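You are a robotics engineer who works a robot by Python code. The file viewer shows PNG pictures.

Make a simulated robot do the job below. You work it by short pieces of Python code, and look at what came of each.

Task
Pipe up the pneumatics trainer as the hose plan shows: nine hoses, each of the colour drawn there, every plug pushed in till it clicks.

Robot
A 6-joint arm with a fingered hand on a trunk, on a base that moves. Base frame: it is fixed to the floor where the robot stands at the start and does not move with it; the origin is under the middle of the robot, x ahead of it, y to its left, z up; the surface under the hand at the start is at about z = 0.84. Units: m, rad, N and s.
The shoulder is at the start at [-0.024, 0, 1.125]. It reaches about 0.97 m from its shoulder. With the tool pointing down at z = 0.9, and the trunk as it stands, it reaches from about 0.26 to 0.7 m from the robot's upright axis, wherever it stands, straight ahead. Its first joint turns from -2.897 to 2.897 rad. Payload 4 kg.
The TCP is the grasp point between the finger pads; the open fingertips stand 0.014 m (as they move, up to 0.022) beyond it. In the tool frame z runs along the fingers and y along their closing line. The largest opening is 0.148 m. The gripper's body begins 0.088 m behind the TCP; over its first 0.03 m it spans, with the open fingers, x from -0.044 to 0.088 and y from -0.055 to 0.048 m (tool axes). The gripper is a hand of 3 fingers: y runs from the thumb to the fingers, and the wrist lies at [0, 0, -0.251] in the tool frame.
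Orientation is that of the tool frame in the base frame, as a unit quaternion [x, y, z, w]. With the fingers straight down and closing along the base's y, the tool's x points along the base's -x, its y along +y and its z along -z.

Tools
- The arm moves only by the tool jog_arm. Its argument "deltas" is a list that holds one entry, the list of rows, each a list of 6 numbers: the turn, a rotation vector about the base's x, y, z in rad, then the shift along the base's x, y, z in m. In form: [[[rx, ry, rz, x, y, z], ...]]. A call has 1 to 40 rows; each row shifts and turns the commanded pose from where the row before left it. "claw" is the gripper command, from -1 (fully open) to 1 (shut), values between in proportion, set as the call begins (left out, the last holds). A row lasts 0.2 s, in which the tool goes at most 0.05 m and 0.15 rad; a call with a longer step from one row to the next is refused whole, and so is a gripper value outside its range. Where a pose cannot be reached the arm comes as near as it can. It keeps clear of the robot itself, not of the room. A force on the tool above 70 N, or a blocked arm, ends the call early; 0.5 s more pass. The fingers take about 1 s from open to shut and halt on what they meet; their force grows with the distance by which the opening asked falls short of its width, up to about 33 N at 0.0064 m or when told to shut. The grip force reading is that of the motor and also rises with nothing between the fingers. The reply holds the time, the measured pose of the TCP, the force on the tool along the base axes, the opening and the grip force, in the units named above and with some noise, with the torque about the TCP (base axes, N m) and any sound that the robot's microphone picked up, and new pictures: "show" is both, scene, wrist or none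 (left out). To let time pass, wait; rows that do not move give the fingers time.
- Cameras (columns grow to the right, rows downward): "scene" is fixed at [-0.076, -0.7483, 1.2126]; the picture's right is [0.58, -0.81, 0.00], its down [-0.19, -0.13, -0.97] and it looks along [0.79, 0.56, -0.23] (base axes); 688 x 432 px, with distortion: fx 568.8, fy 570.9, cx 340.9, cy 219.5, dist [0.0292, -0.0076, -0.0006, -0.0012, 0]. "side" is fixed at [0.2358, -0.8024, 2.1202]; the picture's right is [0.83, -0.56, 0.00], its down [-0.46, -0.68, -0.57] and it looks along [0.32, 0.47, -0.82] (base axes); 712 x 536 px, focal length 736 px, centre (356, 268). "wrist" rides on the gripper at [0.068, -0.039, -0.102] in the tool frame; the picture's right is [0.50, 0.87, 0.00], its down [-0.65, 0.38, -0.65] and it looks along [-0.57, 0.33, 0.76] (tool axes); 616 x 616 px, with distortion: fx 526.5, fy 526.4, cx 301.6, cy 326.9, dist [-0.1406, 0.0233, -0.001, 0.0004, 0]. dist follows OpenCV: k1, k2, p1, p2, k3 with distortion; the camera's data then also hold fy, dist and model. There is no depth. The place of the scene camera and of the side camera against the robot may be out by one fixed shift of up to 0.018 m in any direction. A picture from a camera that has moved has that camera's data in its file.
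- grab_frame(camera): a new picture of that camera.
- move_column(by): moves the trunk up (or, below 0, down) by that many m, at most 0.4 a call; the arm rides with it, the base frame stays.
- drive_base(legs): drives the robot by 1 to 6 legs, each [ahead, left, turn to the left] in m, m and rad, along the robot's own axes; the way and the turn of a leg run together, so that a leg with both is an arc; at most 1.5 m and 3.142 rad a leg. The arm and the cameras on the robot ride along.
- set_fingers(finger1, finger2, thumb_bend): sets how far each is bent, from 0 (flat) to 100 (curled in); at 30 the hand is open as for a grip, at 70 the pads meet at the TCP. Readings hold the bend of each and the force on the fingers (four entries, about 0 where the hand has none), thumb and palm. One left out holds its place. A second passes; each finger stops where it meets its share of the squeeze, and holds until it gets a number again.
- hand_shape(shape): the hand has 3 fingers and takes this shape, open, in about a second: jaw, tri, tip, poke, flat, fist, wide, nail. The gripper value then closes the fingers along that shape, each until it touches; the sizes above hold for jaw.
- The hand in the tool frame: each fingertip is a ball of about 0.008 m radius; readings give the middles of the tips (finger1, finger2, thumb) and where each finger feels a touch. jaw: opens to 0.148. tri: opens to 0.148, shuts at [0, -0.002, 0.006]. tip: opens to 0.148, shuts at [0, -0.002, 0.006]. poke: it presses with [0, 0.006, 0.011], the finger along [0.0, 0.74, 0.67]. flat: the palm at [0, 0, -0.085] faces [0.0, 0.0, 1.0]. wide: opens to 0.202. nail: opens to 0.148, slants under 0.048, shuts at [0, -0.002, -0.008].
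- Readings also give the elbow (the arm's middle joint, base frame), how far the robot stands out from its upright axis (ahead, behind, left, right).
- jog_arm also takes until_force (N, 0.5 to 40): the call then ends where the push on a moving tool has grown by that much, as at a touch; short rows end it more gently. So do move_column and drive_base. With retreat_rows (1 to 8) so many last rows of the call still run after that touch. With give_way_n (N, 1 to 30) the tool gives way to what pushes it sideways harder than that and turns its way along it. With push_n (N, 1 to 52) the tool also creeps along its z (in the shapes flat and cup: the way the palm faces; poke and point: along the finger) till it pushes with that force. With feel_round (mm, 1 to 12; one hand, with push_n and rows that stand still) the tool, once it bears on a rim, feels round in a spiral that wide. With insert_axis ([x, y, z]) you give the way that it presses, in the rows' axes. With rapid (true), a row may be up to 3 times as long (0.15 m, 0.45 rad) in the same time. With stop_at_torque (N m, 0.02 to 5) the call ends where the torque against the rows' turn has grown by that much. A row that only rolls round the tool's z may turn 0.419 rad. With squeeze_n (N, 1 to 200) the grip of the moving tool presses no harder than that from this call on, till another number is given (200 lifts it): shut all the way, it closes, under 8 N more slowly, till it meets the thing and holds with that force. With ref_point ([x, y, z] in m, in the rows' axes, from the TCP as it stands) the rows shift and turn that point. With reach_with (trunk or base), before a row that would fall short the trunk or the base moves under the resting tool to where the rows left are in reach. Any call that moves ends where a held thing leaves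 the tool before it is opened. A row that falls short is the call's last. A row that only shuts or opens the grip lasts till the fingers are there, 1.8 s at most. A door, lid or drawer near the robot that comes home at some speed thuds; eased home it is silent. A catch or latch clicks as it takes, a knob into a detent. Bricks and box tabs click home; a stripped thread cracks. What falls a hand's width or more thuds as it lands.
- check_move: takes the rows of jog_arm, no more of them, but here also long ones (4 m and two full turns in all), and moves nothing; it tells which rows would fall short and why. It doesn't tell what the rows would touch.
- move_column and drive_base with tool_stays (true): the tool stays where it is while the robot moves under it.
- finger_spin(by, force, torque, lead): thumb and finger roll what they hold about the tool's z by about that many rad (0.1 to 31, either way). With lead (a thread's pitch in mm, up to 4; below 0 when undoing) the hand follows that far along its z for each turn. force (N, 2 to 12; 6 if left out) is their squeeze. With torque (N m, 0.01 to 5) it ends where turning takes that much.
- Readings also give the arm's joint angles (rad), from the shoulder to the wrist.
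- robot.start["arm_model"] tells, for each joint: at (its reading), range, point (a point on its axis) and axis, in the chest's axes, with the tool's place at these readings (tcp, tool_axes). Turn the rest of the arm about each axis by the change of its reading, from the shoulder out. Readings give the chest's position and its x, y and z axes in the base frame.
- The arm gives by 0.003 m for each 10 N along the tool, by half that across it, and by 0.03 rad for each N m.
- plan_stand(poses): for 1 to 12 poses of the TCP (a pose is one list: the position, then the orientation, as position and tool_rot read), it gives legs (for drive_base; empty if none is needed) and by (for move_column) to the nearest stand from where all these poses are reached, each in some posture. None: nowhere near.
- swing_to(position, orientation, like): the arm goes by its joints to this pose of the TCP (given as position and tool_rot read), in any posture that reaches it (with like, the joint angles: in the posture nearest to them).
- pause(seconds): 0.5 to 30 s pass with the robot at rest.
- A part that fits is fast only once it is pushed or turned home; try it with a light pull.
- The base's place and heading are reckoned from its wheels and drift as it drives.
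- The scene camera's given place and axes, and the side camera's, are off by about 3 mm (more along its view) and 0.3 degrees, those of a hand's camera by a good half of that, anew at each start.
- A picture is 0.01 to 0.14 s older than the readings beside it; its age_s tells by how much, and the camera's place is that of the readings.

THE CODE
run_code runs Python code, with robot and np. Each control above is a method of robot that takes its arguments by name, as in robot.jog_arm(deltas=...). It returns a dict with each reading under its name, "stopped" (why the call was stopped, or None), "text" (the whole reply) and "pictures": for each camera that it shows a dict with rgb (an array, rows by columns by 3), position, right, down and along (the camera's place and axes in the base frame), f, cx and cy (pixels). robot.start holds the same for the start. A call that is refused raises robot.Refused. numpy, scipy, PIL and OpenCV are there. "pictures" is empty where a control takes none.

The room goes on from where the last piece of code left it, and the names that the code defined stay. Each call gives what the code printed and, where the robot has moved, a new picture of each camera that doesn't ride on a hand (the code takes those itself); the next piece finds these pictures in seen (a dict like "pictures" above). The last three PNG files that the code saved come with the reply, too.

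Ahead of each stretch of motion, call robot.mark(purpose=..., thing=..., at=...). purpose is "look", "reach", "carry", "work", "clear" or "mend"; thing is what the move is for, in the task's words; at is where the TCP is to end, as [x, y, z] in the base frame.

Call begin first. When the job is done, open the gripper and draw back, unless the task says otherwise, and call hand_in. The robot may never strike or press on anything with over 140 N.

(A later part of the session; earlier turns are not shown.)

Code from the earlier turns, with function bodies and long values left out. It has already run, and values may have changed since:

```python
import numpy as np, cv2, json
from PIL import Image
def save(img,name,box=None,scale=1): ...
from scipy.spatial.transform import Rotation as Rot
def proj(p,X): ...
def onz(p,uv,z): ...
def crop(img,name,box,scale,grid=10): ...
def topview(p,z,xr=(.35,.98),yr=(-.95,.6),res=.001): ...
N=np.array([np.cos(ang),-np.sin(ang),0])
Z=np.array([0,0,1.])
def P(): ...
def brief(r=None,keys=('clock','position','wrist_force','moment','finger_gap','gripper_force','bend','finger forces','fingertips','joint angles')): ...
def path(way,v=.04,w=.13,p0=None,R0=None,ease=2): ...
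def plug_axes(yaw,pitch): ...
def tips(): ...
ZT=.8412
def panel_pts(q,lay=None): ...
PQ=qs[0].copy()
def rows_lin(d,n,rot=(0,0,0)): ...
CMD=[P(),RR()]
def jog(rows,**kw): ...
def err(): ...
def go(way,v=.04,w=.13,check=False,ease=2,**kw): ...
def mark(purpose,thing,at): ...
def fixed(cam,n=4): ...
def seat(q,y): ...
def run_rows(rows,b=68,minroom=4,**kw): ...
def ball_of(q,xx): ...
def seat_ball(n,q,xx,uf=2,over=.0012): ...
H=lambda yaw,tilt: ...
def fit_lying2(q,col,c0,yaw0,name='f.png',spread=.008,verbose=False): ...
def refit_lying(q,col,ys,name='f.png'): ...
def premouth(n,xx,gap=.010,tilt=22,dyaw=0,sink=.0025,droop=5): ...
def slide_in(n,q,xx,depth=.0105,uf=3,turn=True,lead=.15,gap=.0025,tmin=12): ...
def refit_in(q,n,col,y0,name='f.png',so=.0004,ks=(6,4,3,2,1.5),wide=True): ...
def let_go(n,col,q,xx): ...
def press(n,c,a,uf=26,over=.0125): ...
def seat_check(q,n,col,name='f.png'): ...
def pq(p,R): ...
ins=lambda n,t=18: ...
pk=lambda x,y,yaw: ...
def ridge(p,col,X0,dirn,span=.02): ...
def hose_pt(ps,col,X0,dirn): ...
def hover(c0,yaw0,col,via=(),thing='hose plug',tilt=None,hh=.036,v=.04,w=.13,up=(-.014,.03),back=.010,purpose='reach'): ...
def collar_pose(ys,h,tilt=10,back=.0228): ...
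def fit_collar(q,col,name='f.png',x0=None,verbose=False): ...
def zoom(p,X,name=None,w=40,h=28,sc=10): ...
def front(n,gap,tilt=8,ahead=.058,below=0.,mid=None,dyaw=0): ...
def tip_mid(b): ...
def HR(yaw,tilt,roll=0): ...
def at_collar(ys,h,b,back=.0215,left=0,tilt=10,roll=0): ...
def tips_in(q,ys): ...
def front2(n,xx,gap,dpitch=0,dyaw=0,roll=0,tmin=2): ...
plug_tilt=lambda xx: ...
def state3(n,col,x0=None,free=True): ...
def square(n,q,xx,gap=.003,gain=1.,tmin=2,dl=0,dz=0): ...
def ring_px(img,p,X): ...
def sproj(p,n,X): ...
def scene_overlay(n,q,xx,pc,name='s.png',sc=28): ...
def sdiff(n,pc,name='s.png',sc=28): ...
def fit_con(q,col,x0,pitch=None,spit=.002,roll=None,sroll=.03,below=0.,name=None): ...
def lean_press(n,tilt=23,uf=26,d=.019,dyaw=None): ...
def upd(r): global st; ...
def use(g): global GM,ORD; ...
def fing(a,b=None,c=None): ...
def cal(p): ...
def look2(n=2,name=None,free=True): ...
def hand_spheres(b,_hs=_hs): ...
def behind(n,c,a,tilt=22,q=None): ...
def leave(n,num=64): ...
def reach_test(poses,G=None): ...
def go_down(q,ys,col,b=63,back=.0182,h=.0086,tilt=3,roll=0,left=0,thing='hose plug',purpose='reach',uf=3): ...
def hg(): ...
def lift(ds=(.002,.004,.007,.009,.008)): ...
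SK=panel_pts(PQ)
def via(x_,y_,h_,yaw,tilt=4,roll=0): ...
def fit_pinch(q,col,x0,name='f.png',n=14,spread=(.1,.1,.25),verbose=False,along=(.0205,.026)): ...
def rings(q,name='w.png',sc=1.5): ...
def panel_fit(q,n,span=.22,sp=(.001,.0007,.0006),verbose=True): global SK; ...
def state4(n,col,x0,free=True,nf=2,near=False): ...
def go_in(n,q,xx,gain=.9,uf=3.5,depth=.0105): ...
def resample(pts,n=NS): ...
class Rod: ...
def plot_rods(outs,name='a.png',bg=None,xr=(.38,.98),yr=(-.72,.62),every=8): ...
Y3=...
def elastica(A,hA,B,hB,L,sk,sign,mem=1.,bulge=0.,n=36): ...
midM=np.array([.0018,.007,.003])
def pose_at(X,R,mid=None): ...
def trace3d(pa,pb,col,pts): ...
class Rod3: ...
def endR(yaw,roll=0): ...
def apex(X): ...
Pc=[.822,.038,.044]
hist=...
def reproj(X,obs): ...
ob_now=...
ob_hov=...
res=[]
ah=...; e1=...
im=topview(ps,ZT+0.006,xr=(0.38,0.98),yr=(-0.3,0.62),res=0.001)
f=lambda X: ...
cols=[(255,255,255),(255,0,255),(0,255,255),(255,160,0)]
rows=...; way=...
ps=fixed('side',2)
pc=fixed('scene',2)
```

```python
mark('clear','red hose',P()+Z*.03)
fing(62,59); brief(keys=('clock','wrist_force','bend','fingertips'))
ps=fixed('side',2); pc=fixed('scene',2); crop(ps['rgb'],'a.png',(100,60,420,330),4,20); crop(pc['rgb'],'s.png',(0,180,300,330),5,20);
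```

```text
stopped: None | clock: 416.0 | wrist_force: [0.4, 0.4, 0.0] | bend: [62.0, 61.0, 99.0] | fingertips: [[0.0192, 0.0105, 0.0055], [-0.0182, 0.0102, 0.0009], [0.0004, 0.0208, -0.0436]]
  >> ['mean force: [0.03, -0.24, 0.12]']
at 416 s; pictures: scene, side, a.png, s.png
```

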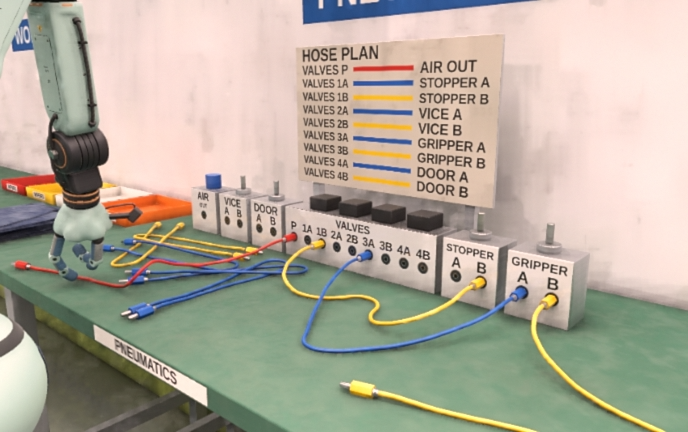

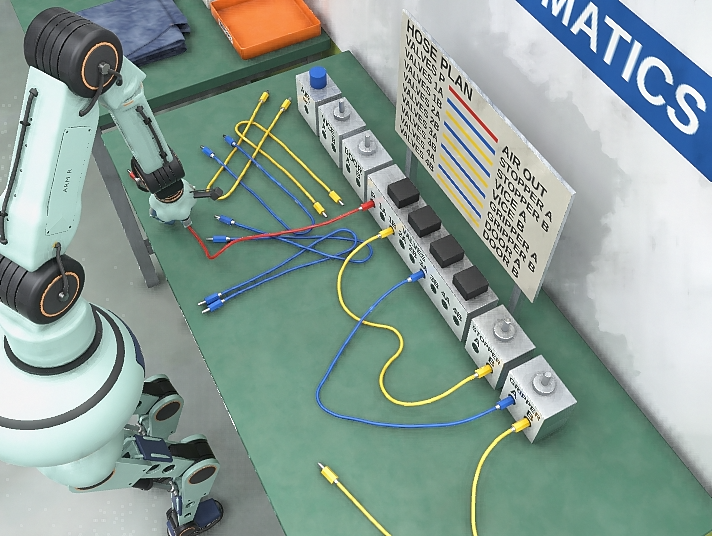

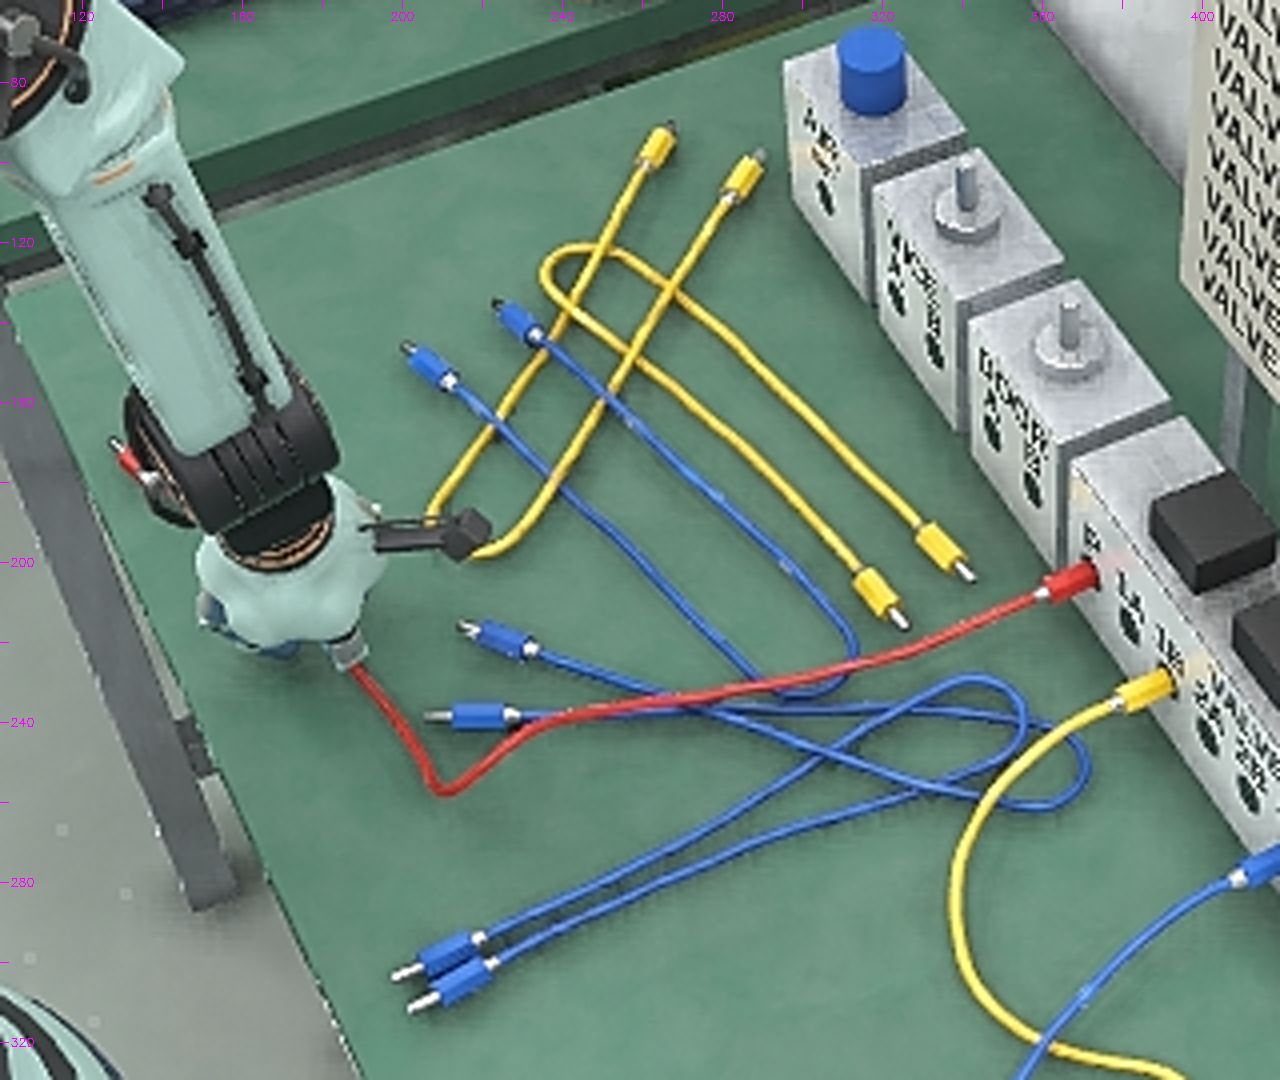

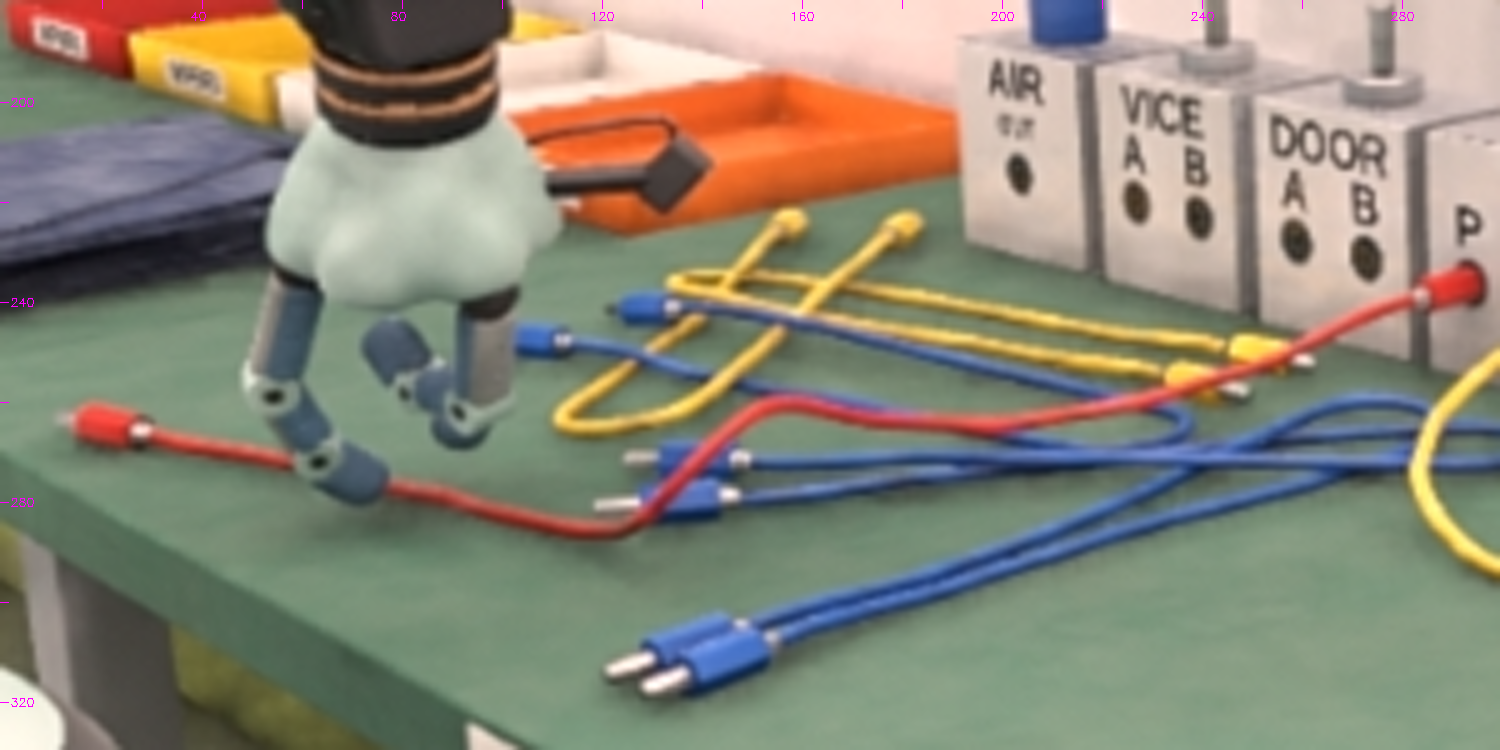

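```python
def trace2(pa,pb,ua,ub):
    ub=np.array(ub,float); t=np.linspace(0,len(ub)-1,400); U=np.c_[np.interp(t,np.arange(len(ub)),ub[:,0]),np.interp(t,np.arange(len(ub)),ub[:,1])]; out=[]
    for u in ua:
        hs=np.arange(.002,.12,.001); X=np.array([np.ravel(onz(pa,u,ZT+h_)) for h_ in hs]); d=np.linalg.norm(proj(pb,X)[:,None]-U[None],axis=2).min(1); i=d.argmin(); out.append(np.r_[X[i,:2],hs[i],d[i]])
    return np.array(out)
REDT=trace2(ps,pc,[(345,214),(320,224),(295,231),(270,234),(245,238),(230,243),(218,253),(210,258),(205,250),(195,234)],[(280,241),(255,251),(230,259),(200,264),(175,263),(157,260),(145,267),(130,282),(122,287),(100,283),(80,277)]); print(REDT.round(3))
BG=topview(ps,ZT+0.006,xr=(0.38,0.98),yr=(-0.72,0.62),res=0.001); outs=[]
for phi,col in ((300,(255,255,255)),(700,(255,0,255)),(1500,(0,255,255))):
    rod=Rod(Y3,-1,fixedA=True,phi=phi,mem=.95); rod.step()
    out=rod.carry('B',[(.52,-.085,130),(.455,-.17,165),(.43,-.28,200),(.445,-.39,232),(.50,-.47,270),(.59,-.475,315),(.68,-.428,345),(.745,-.408,354),(.773,-.411,354)],st_=.025); outs.append((out[-1:],col))
plot_rods(outs,bg=BG)
```

```text
[[0.796 0.045 0.037 0.042]
 [0.739 0.057 0.03  0.279]
 [0.686 0.074 0.026 0.182]
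 [0.637 0.096 0.028 0.245]
 [0.584 0.104 0.044 0.147]
 [0.549 0.103 0.054 0.195]
 [0.518 0.102 0.043 0.189]
 [0.502 0.112 0.027 0.168]
 [0.507 0.15  0.009 0.188]
 [0.51  0.206 0.002 0.222]]
end curvature: max 1.0 last -1.0
end curvature: max 2.0 last -2.0
end curvature: max 1.0 last -1.0
at 416 s; pictures: a.png
```

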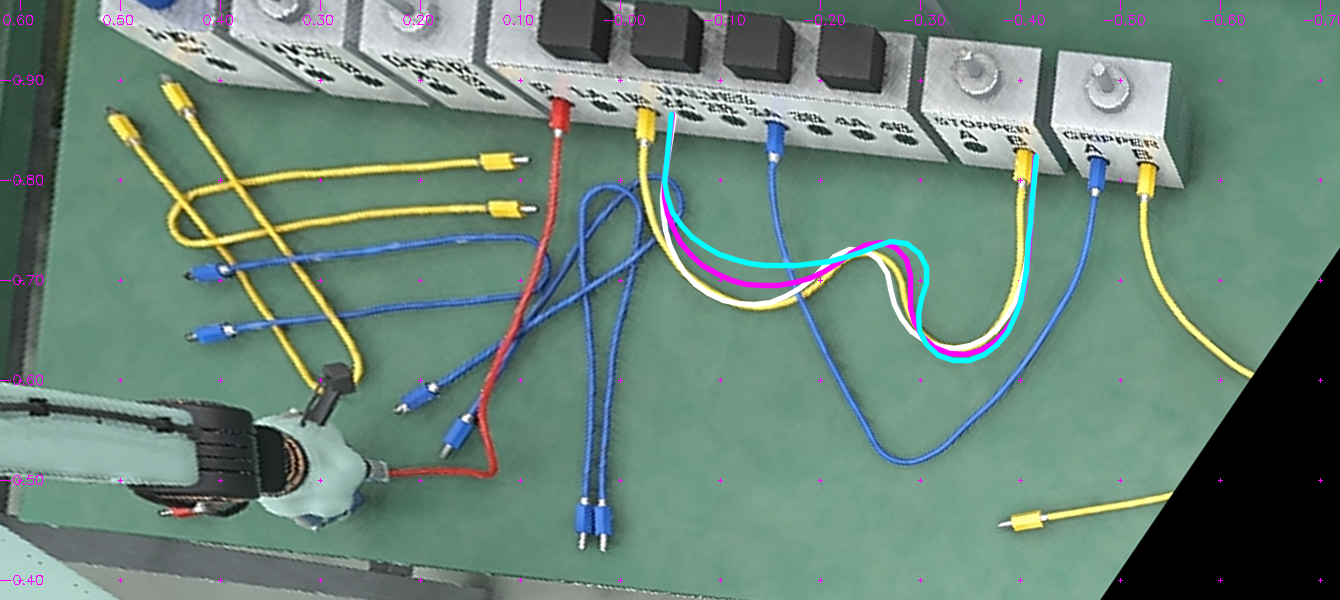

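```python
PHI=420
def col_xy(n,gap=0): X=panel_pts(PQ)[n]-N*(.036+gap); return X[0],X[1]
def to_sock(n,yaw=-6.3): return [(*col_xy(n,.07),yaw),(*col_xy(n,0),yaw)]
B3P=[(.484,.016),(.60,.011),(.70,-.006),(.76,-.018),(.79,-.003),(.785,.025),(.75,.036),(.65,.03),(.484,.036)]   # A = B3b, B = B3a
B2P=[(.59,.19),(.64,.11),(.70,0),(.755,-.052),(.79,-.052),(.802,-.028),(.785,.005),(.74,.04),(.65,.105),(.563,.152)]   # A = B2a
def trial(pts,sign,end,way,**k):
    rod=Rod(pts,sign,phi=PHI,mem=.97,**k); rod.step(); return rod,rod.carry(end,way,st_=.022)
ims=[]
for pts,end,way in ((B3P,'A',[(.46,-.05,210),(.47,-.20,260),(.55,-.33,310),(.65,-.355,345)]+to_sock('SA',353.7)),
                    (B3P,'A',[(.46,-.05,210),(.48,-.17,275),(.58,-.16,350),(.66,-.05,375)]+to_sock('1A',353.7)),
                    (B2P,'A',[(.53,.15,170),(.49,0,220),(.50,-.15,270),(.58,-.25,320)]+to_sock('4A',353.7)),
                    (B2P,'A',[(.53,.30,110),(.56,.42,60),(.64,.38,-10),(.62,.1,-80),(.60,-.15,-70),(.66,-.25,-25)]+to_sock('4A'))):
    rod,out=trial(pts,1,end,way); plot_rods([(out,(255,255,255))],bg=BG,name='t.png',every=7); ims.append(cv2.resize(np.array(Image.open('t.png')),None,fx=.65,fy=.65,interpolation=cv2.INTER_AREA))
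save(np.vstack([np.hstack(ims[:2]),np.hstack(ims[2:])]),'a.png')
```

```text
end curvature: max 16.0 last -11.0
end curvature: max 21.0 last -10.0
end curvature: max 17.0 last -6.0
end curvature: max 20.0 last -9.0
at 416 s; pictures: t.png, a.png
```

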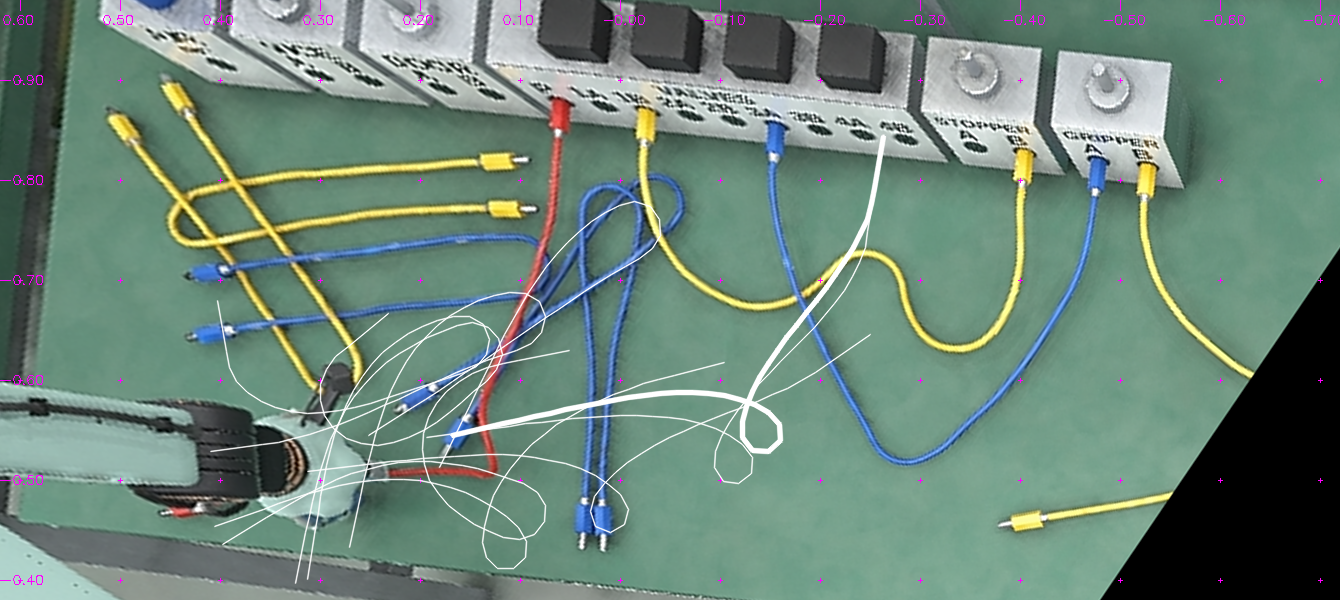

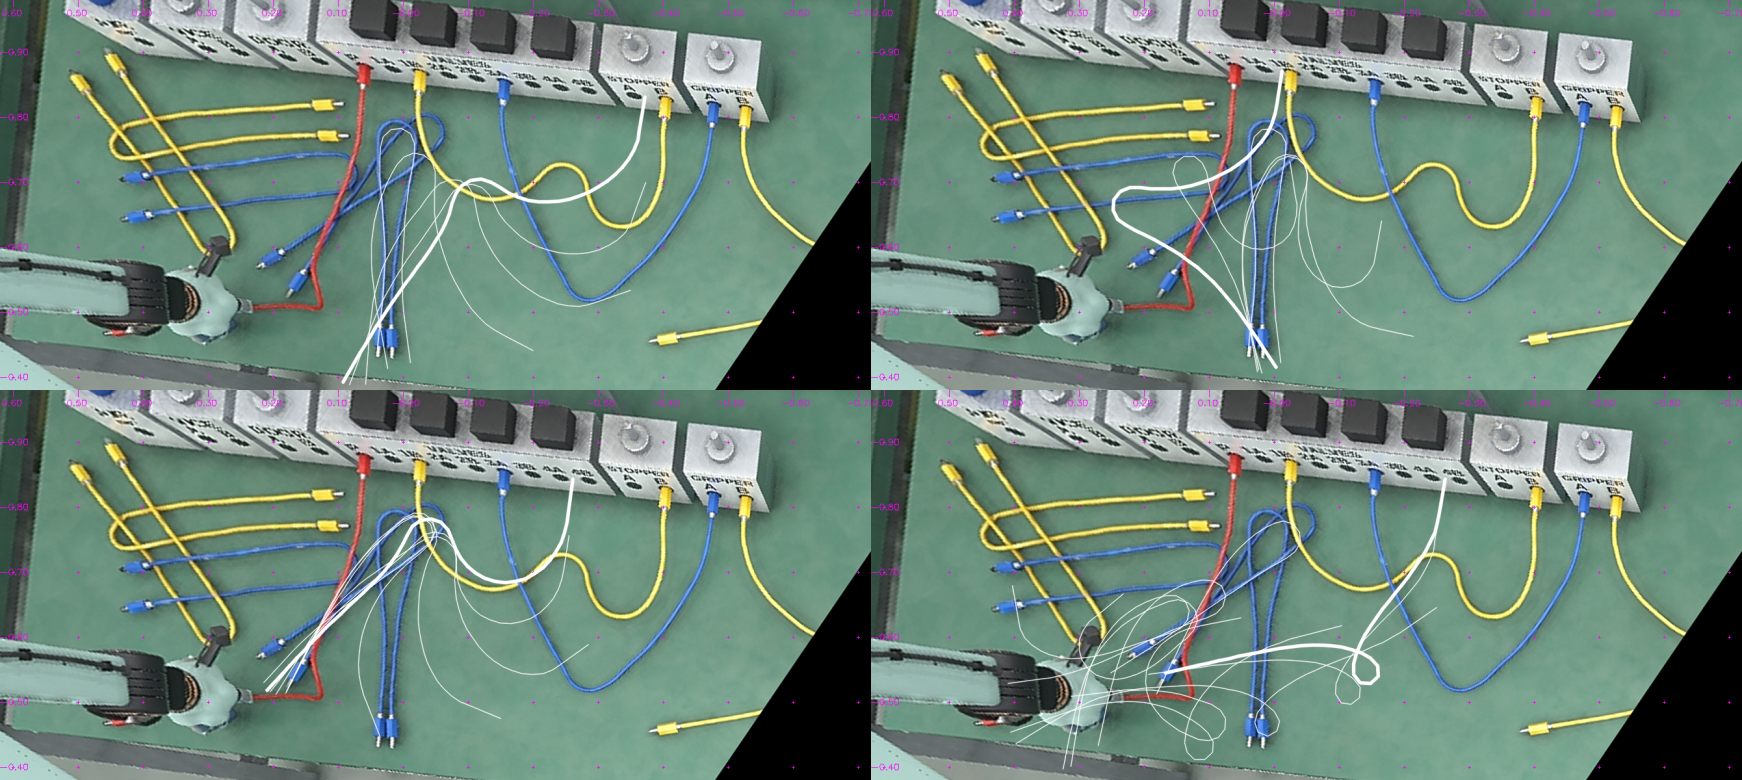

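```python
def sheet(cases,name='a.png',sc=.65):
    ims=[]; rods=[]
    for pts,sign,end,way in cases:
        if isinstance(pts,Rod):
            import copy; rod=copy.deepcopy(pts); out=rod.carry(end,way,st_=.022)
        else: rod,out=trial(pts,sign,end,way)
        i=-1 if end=='A' else 0; X=out[-1][0]; d=X[i]-X[-2 if i else 1]; print('   free end',X[i].round(3),round(np.degrees(np.arctan2(d[1],d[0]))),'least x',min(o[0][i][0] for o in out).round(3))
        plot_rods([(out,(255,255,255))],bg=BG,name='t.png',every=6); ims.append(cv2.resize(np.array(Image.open('t.png')),None,fx=sc,fy=sc,interpolation=cv2.INTER_AREA)); rods.append(rod)
    if len(ims)%2: ims.append(ims[-1]*0)
    save(np.vstack([np.hstack(ims[i:i+2]) for i in range(0,len(ims),2)]),name); import os; os.remove('t.png'); return rods
SAe=to_sock('SA',353.7)
rods=sheet([(B3P,1,'A',[(.48,-.06,205),(.50,-.22,245),(.55,-.40,275),(.61,-.48,300),(.68,-.41,350)]+SAe),
 (B3P,1,'A',[(.46,-.06,200),(.45,-.24,235),(.50,-.42,270),(.58,-.50,305),(.67,-.42,350)]+SAe),
 (B3P,1,'A',[(.50,-.07,215),(.54,-.22,255),(.60,-.38,285),(.66,-.44,320),(.70,-.39,355)]+SAe),
 (B3P,1,'A',[(.47,-.06,200),(.47,-.24,240),(.53,-.45,265),(.60,-.55,300),(.68,-.44,355)]+SAe)])
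```

```text
free end [0.467 0.052] 123 least x 0.461
end curvature: max 9.0 last -3.0
   free end [0.457 0.057] 111 least x 0.446
end curvature: max 9.0 last -2.0
   free end [0.475 0.046] 139 least x 0.473
end curvature: max 14.0 last -6.0
   free end [0.463 0.025] 108 least x 0.453
end curvature: max 7.0 last -1.0
at 416 s; pictures: a.png
```

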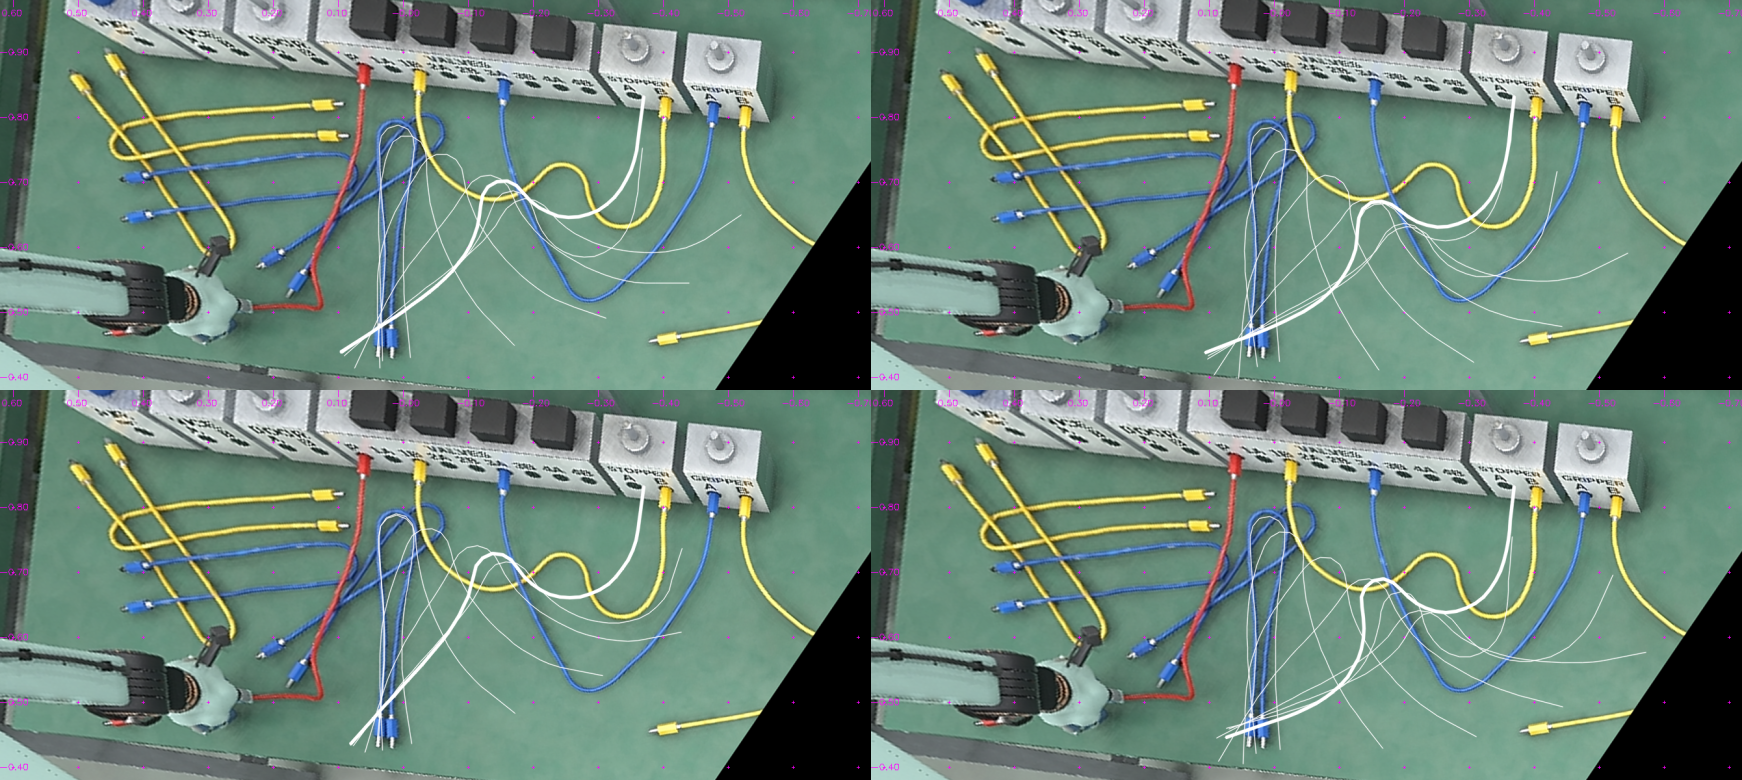

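```python
c0=np.array([.463,.016,ZT+.007]); a,b,_=plug_axes(np.radians(178),0)
hov=pose_at(c0-a*.012+Z*.036,HR(178,4,15),midM)
seq=[pose_at([.505,.245,ZT+.06],HR(100,10,3),midM),pose_at([.51,.15,ZT+.10],HR(135,4,12),midM),pose_at([.49,.05,ZT+.08],HR(168,4,15),midM),hov]
reach_test(seq+[pose_at(c0-a*.022+Z*.001,HR(178,3,15),midM)]+[pose_at([x_,y_,ZT+h_],HR(yw,6,rl),midM) for x_,y_,h_,yw,rl in ((.48,.01,.05,180,15),(.47,-.06,.08,200,12),(.47,-.24,.1,240,5),(.52,-.45,.1,265,0),(.58,-.56,.09,300,0),(.68,-.44,.08,355,0),(.75,-.36,.045,354,0))]+[pose_at(SK['SA']-N*.025,HR(354,19,0),midM)])
mark('reach','blue hose plug',hov[0])
r=run_rows(path(seq,.03,.12,p0=CMD[0],R0=CMD[1]),b=62); err()
fing(67.3,64.6); brief(keys=('bend','fingertips'))
q=look2(3,'w.png'); y=fit_lying2(q,'B',c0,np.radians(178),spread=.006); tips_in(q,y)
save(topview(q,ZT+.007,xr=(.42,.56),yr=(-.03,.08),res=.00015),'a.png')
```

```text
would fall short: row 1, 2 (row 1: the arm can't take that pose from this posture; short by 0.041 m and 0.227 rad; another posture of the arm reaches the last pose; with reach_with the robot looks for a place from which the rows are in reach)
fingertips at the last pose, as now bent (base frame): [[0.787, -0.364, 0.934], [0.796, -0.346, 0.883], [0.79, -0.383, 0.889]]
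17 rows, least room 249.4 every row is in reach
stopped: None | clock: 420.2 | wrist_force: [-1.2, -0.8, 0.2] | bend: [62.0, 61.0, 99.0] | finger forces: [0.1, 0.1, 0.1, 0.1, 0.1, 0.0] | fingertips: [[0.0189, 0.0121, 0.006], [-0.019, 0.0105, -0.0004], [0.0004, 0.0208, -0.0436]] | joint angles: [-0.099, 0.286, 0.0, 2.461, -0.634, 0.449, 1.799]
  >> ["joints allow a turn about the tool's z of: [1.222, -4.712]"]
   meas-cmd (N,L,Z) mm [-0.7  0.3  2.2] rot mrad [ 2. -0. -3.]
stopped: None | bend: [67.0, 65.0, 99.0] | fingertips: [[0.0118, 0.007, 0.0059], [-0.0118, 0.0067, -0.0002], [0.0004, 0.0208, -0.0436]]
  >> ['mean force: [0.09, -0.11, -0.06]']
plug [0.457  0.0145 0.8455] height 4.3 yaw,pitch,roll [182.   -0.2   1.5] fit 0.05 40 cost 1471
   tips (along,left,height) [[-17.1, 9.1, 44.1], [-19.6, -15.1, 43.8]]
at 421 s; pictures: scene, side, w.png, f.png, a.png
```

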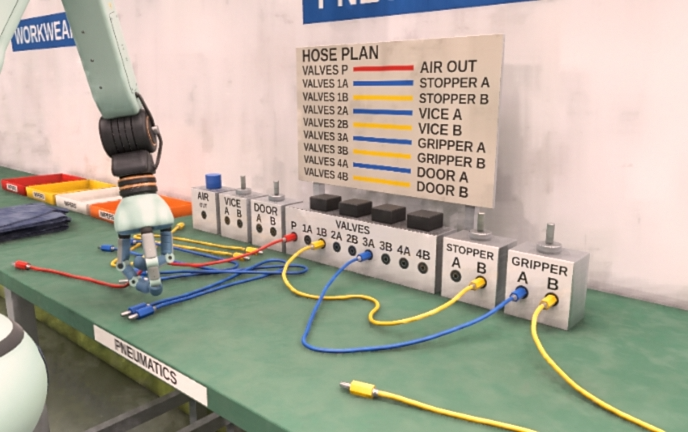

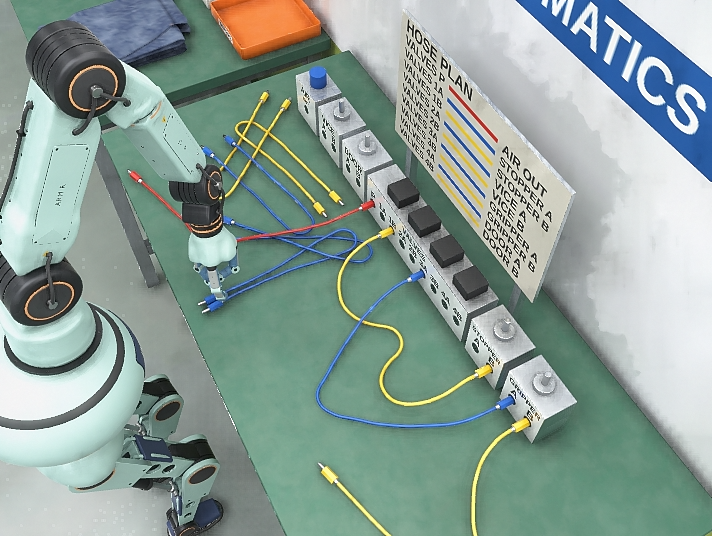

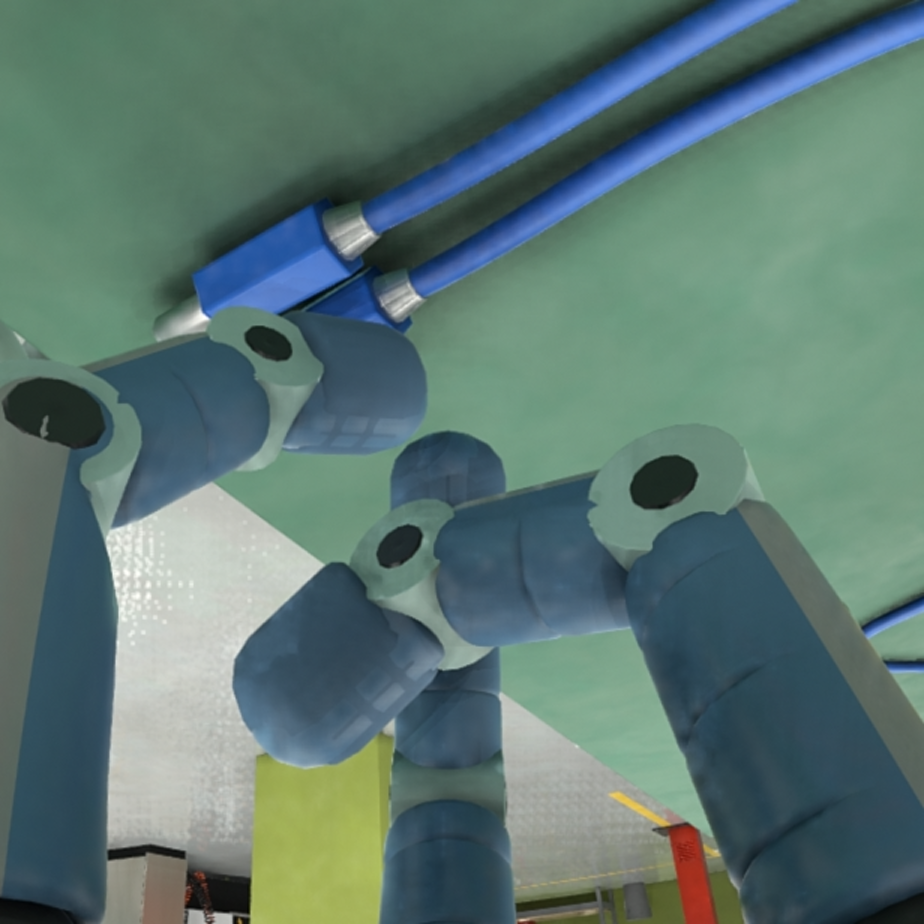

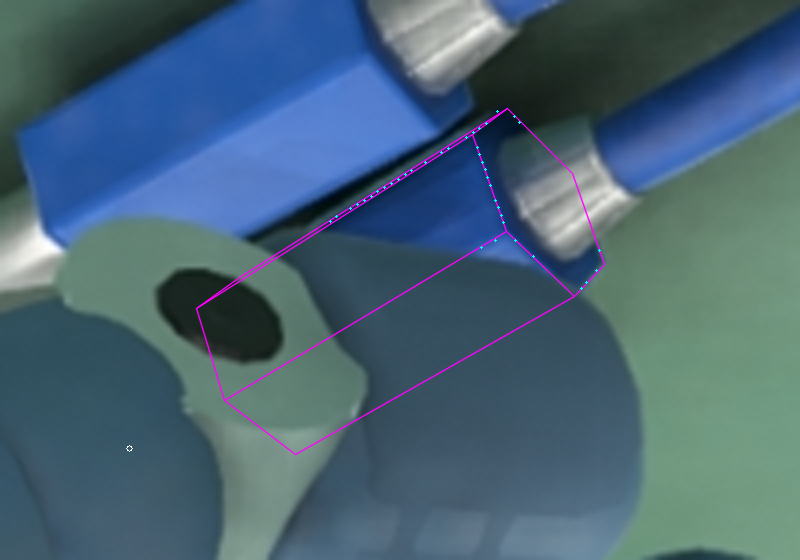

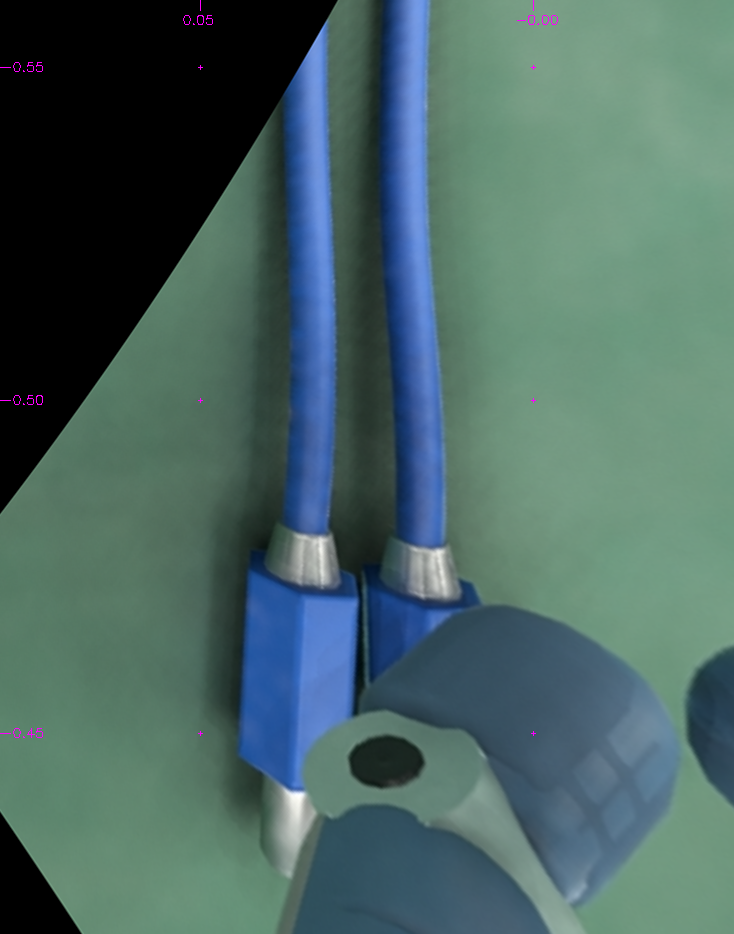

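```python
ys=seat(q,y); ys[3]=np.radians(181); a,b,_=plug_axes(ys[3],0); Rg=HR(181,3,14); off=(CMD[0]-q['B'])*.5
def pp(al,lf,h): X,R=pose_at(np.r_[ys[:2],ZT+h]+a*al+b*lf,Rg); return X+off,R
mark('reach','blue hose plug',pp(-.0245,-.001,.0085)[0])
go([pp(-.0245,.003,.022),pp(-.0245,.0028,.0145),pp(-.0245,-.0008,.0085)],v=.0045,w=.05,until_force=3,ease=1); brief(keys=('clock','wrist_force','finger forces','bend','fingertips'))
q=look2(3,'w.png',free=False); y2=refit_lying(q,'B',ys); tips_in(q,y2)
pc=fixed('scene',4); zoom(pc,tips()[:2].mean(0),'s.png');
```

```text
seated [0.4587 0.0166 0.8483] axis height 7.1
stopped: stopped in row 10: the force on the tool changed by as much as was asked; the commanded pose now lies on the row's line, as far along as the tool got | clock: 423.7 | wrist_force: [-0.2, -0.5, 0.2] | finger forces: [0.0, 0.0, 0.0, 0.1, 0.1, 0.0] | bend: [67.0, 63.0, 99.0] | fingertips: [[0.0118, 0.007, 0.0059], [-0.0113, 0.007, -0.0031], [0.0004, 0.0208, -0.0436]]
  >> ["joints allow a turn about the tool's z of: [1.047, -4.887]", "stopped in row 10: the force on the tool changed by as much as was asked; the commanded pose now lies on the row's line, as far along as the tool got"]
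   refit [459.   18.  848.3] free z off -2.7 [180.    0.7   1.2] fit 0.05 72
   tips (along,left,height) [[-24.3, 14.5, 11.6], [-24.5, -10.1, 14.8]]
at 424 s; pictures: scene, side, w.png, f.png, s.png
```

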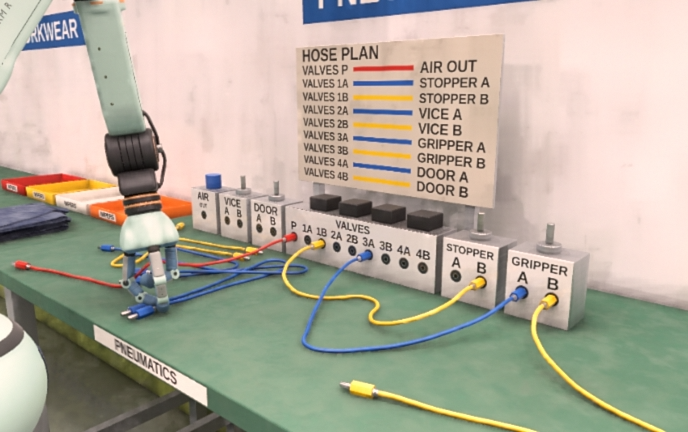

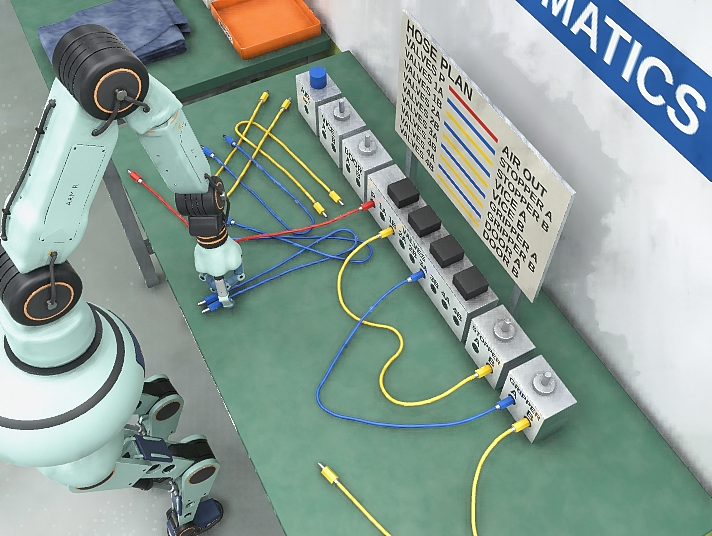

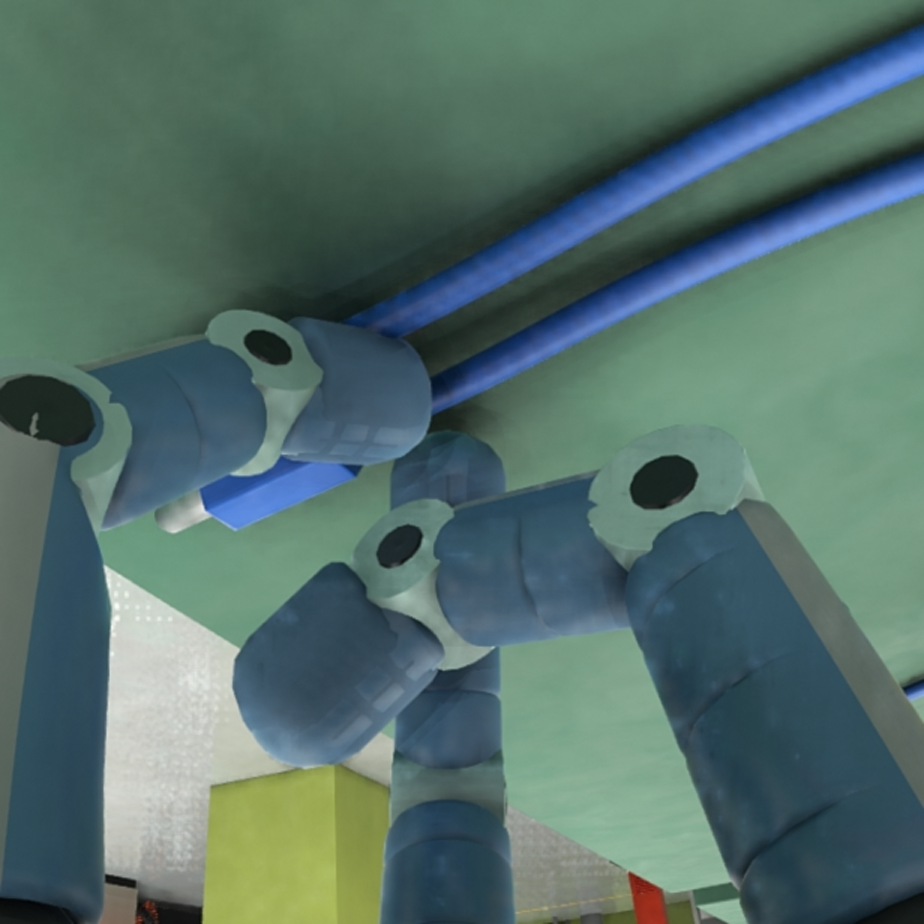

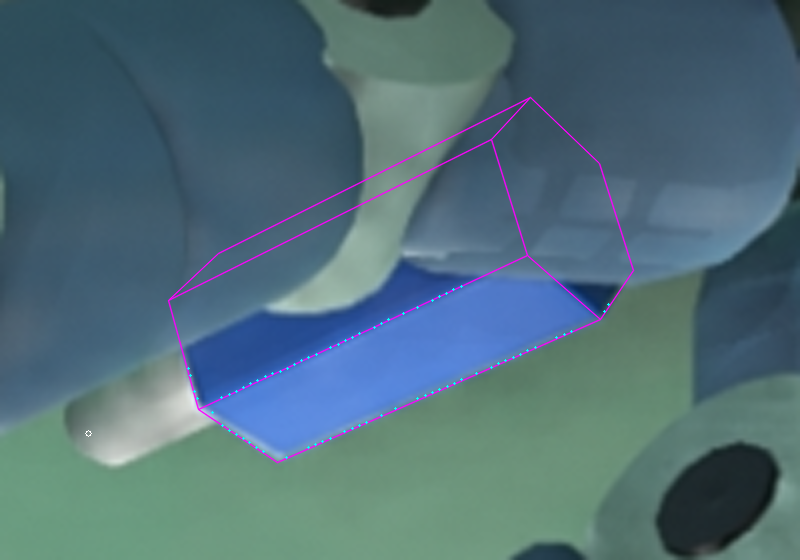

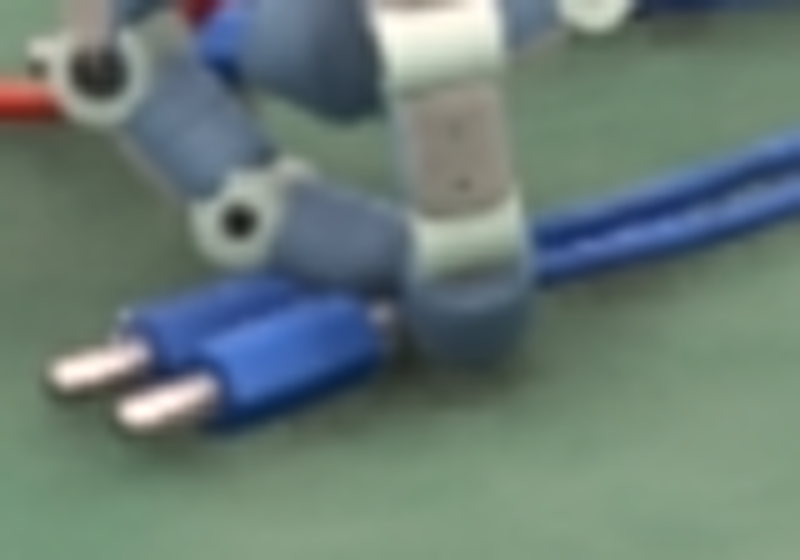

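```python
mark('work','blue hose plug beside it',P())
jog(rows_lin(-Z*.0015-b*.0015,1))
upd(robot.set_fingers(thumb_bend=57)); brief(keys=('clock','wrist_force','finger forces','bend','fingertips'))
q=look2(3,'w.png',free=False); y2=refit_lying(q,'B',y2); tips_in(q,y2)
pc=fixed('scene',4); ps=fixed('side',4); m=tips()[:2].mean(0); save(np.hstack([zoom(pc,m),zoom(ps,m)]),'s.png')
```

```text
stopped: None | clock: 426.0 | wrist_force: [0.2, -0.5, 0.0] | finger forces: [0.0, 0.0, 0.0, 0.0, 0.0, 0.0] | bend: [67.0, 56.0, 99.0] | fingertips: [[0.0118, 0.007, 0.0059], [-0.0201, 0.011, -0.0054], [0.0004, 0.0208, -0.0436]]
  >> ['mean force: [0.44, -0.64, 1.8]']
   refit [456.   21.6 848.3] free z off 0.1 [177.   -0.3  -0.5] fit 0.04 97
   tips (along,left,height) [[-28.8, 15.7, 10.7], [-23.3, -17.8, 14.1]]
at 426 s; pictures: scene, side, w.png, f.png, s.png
```

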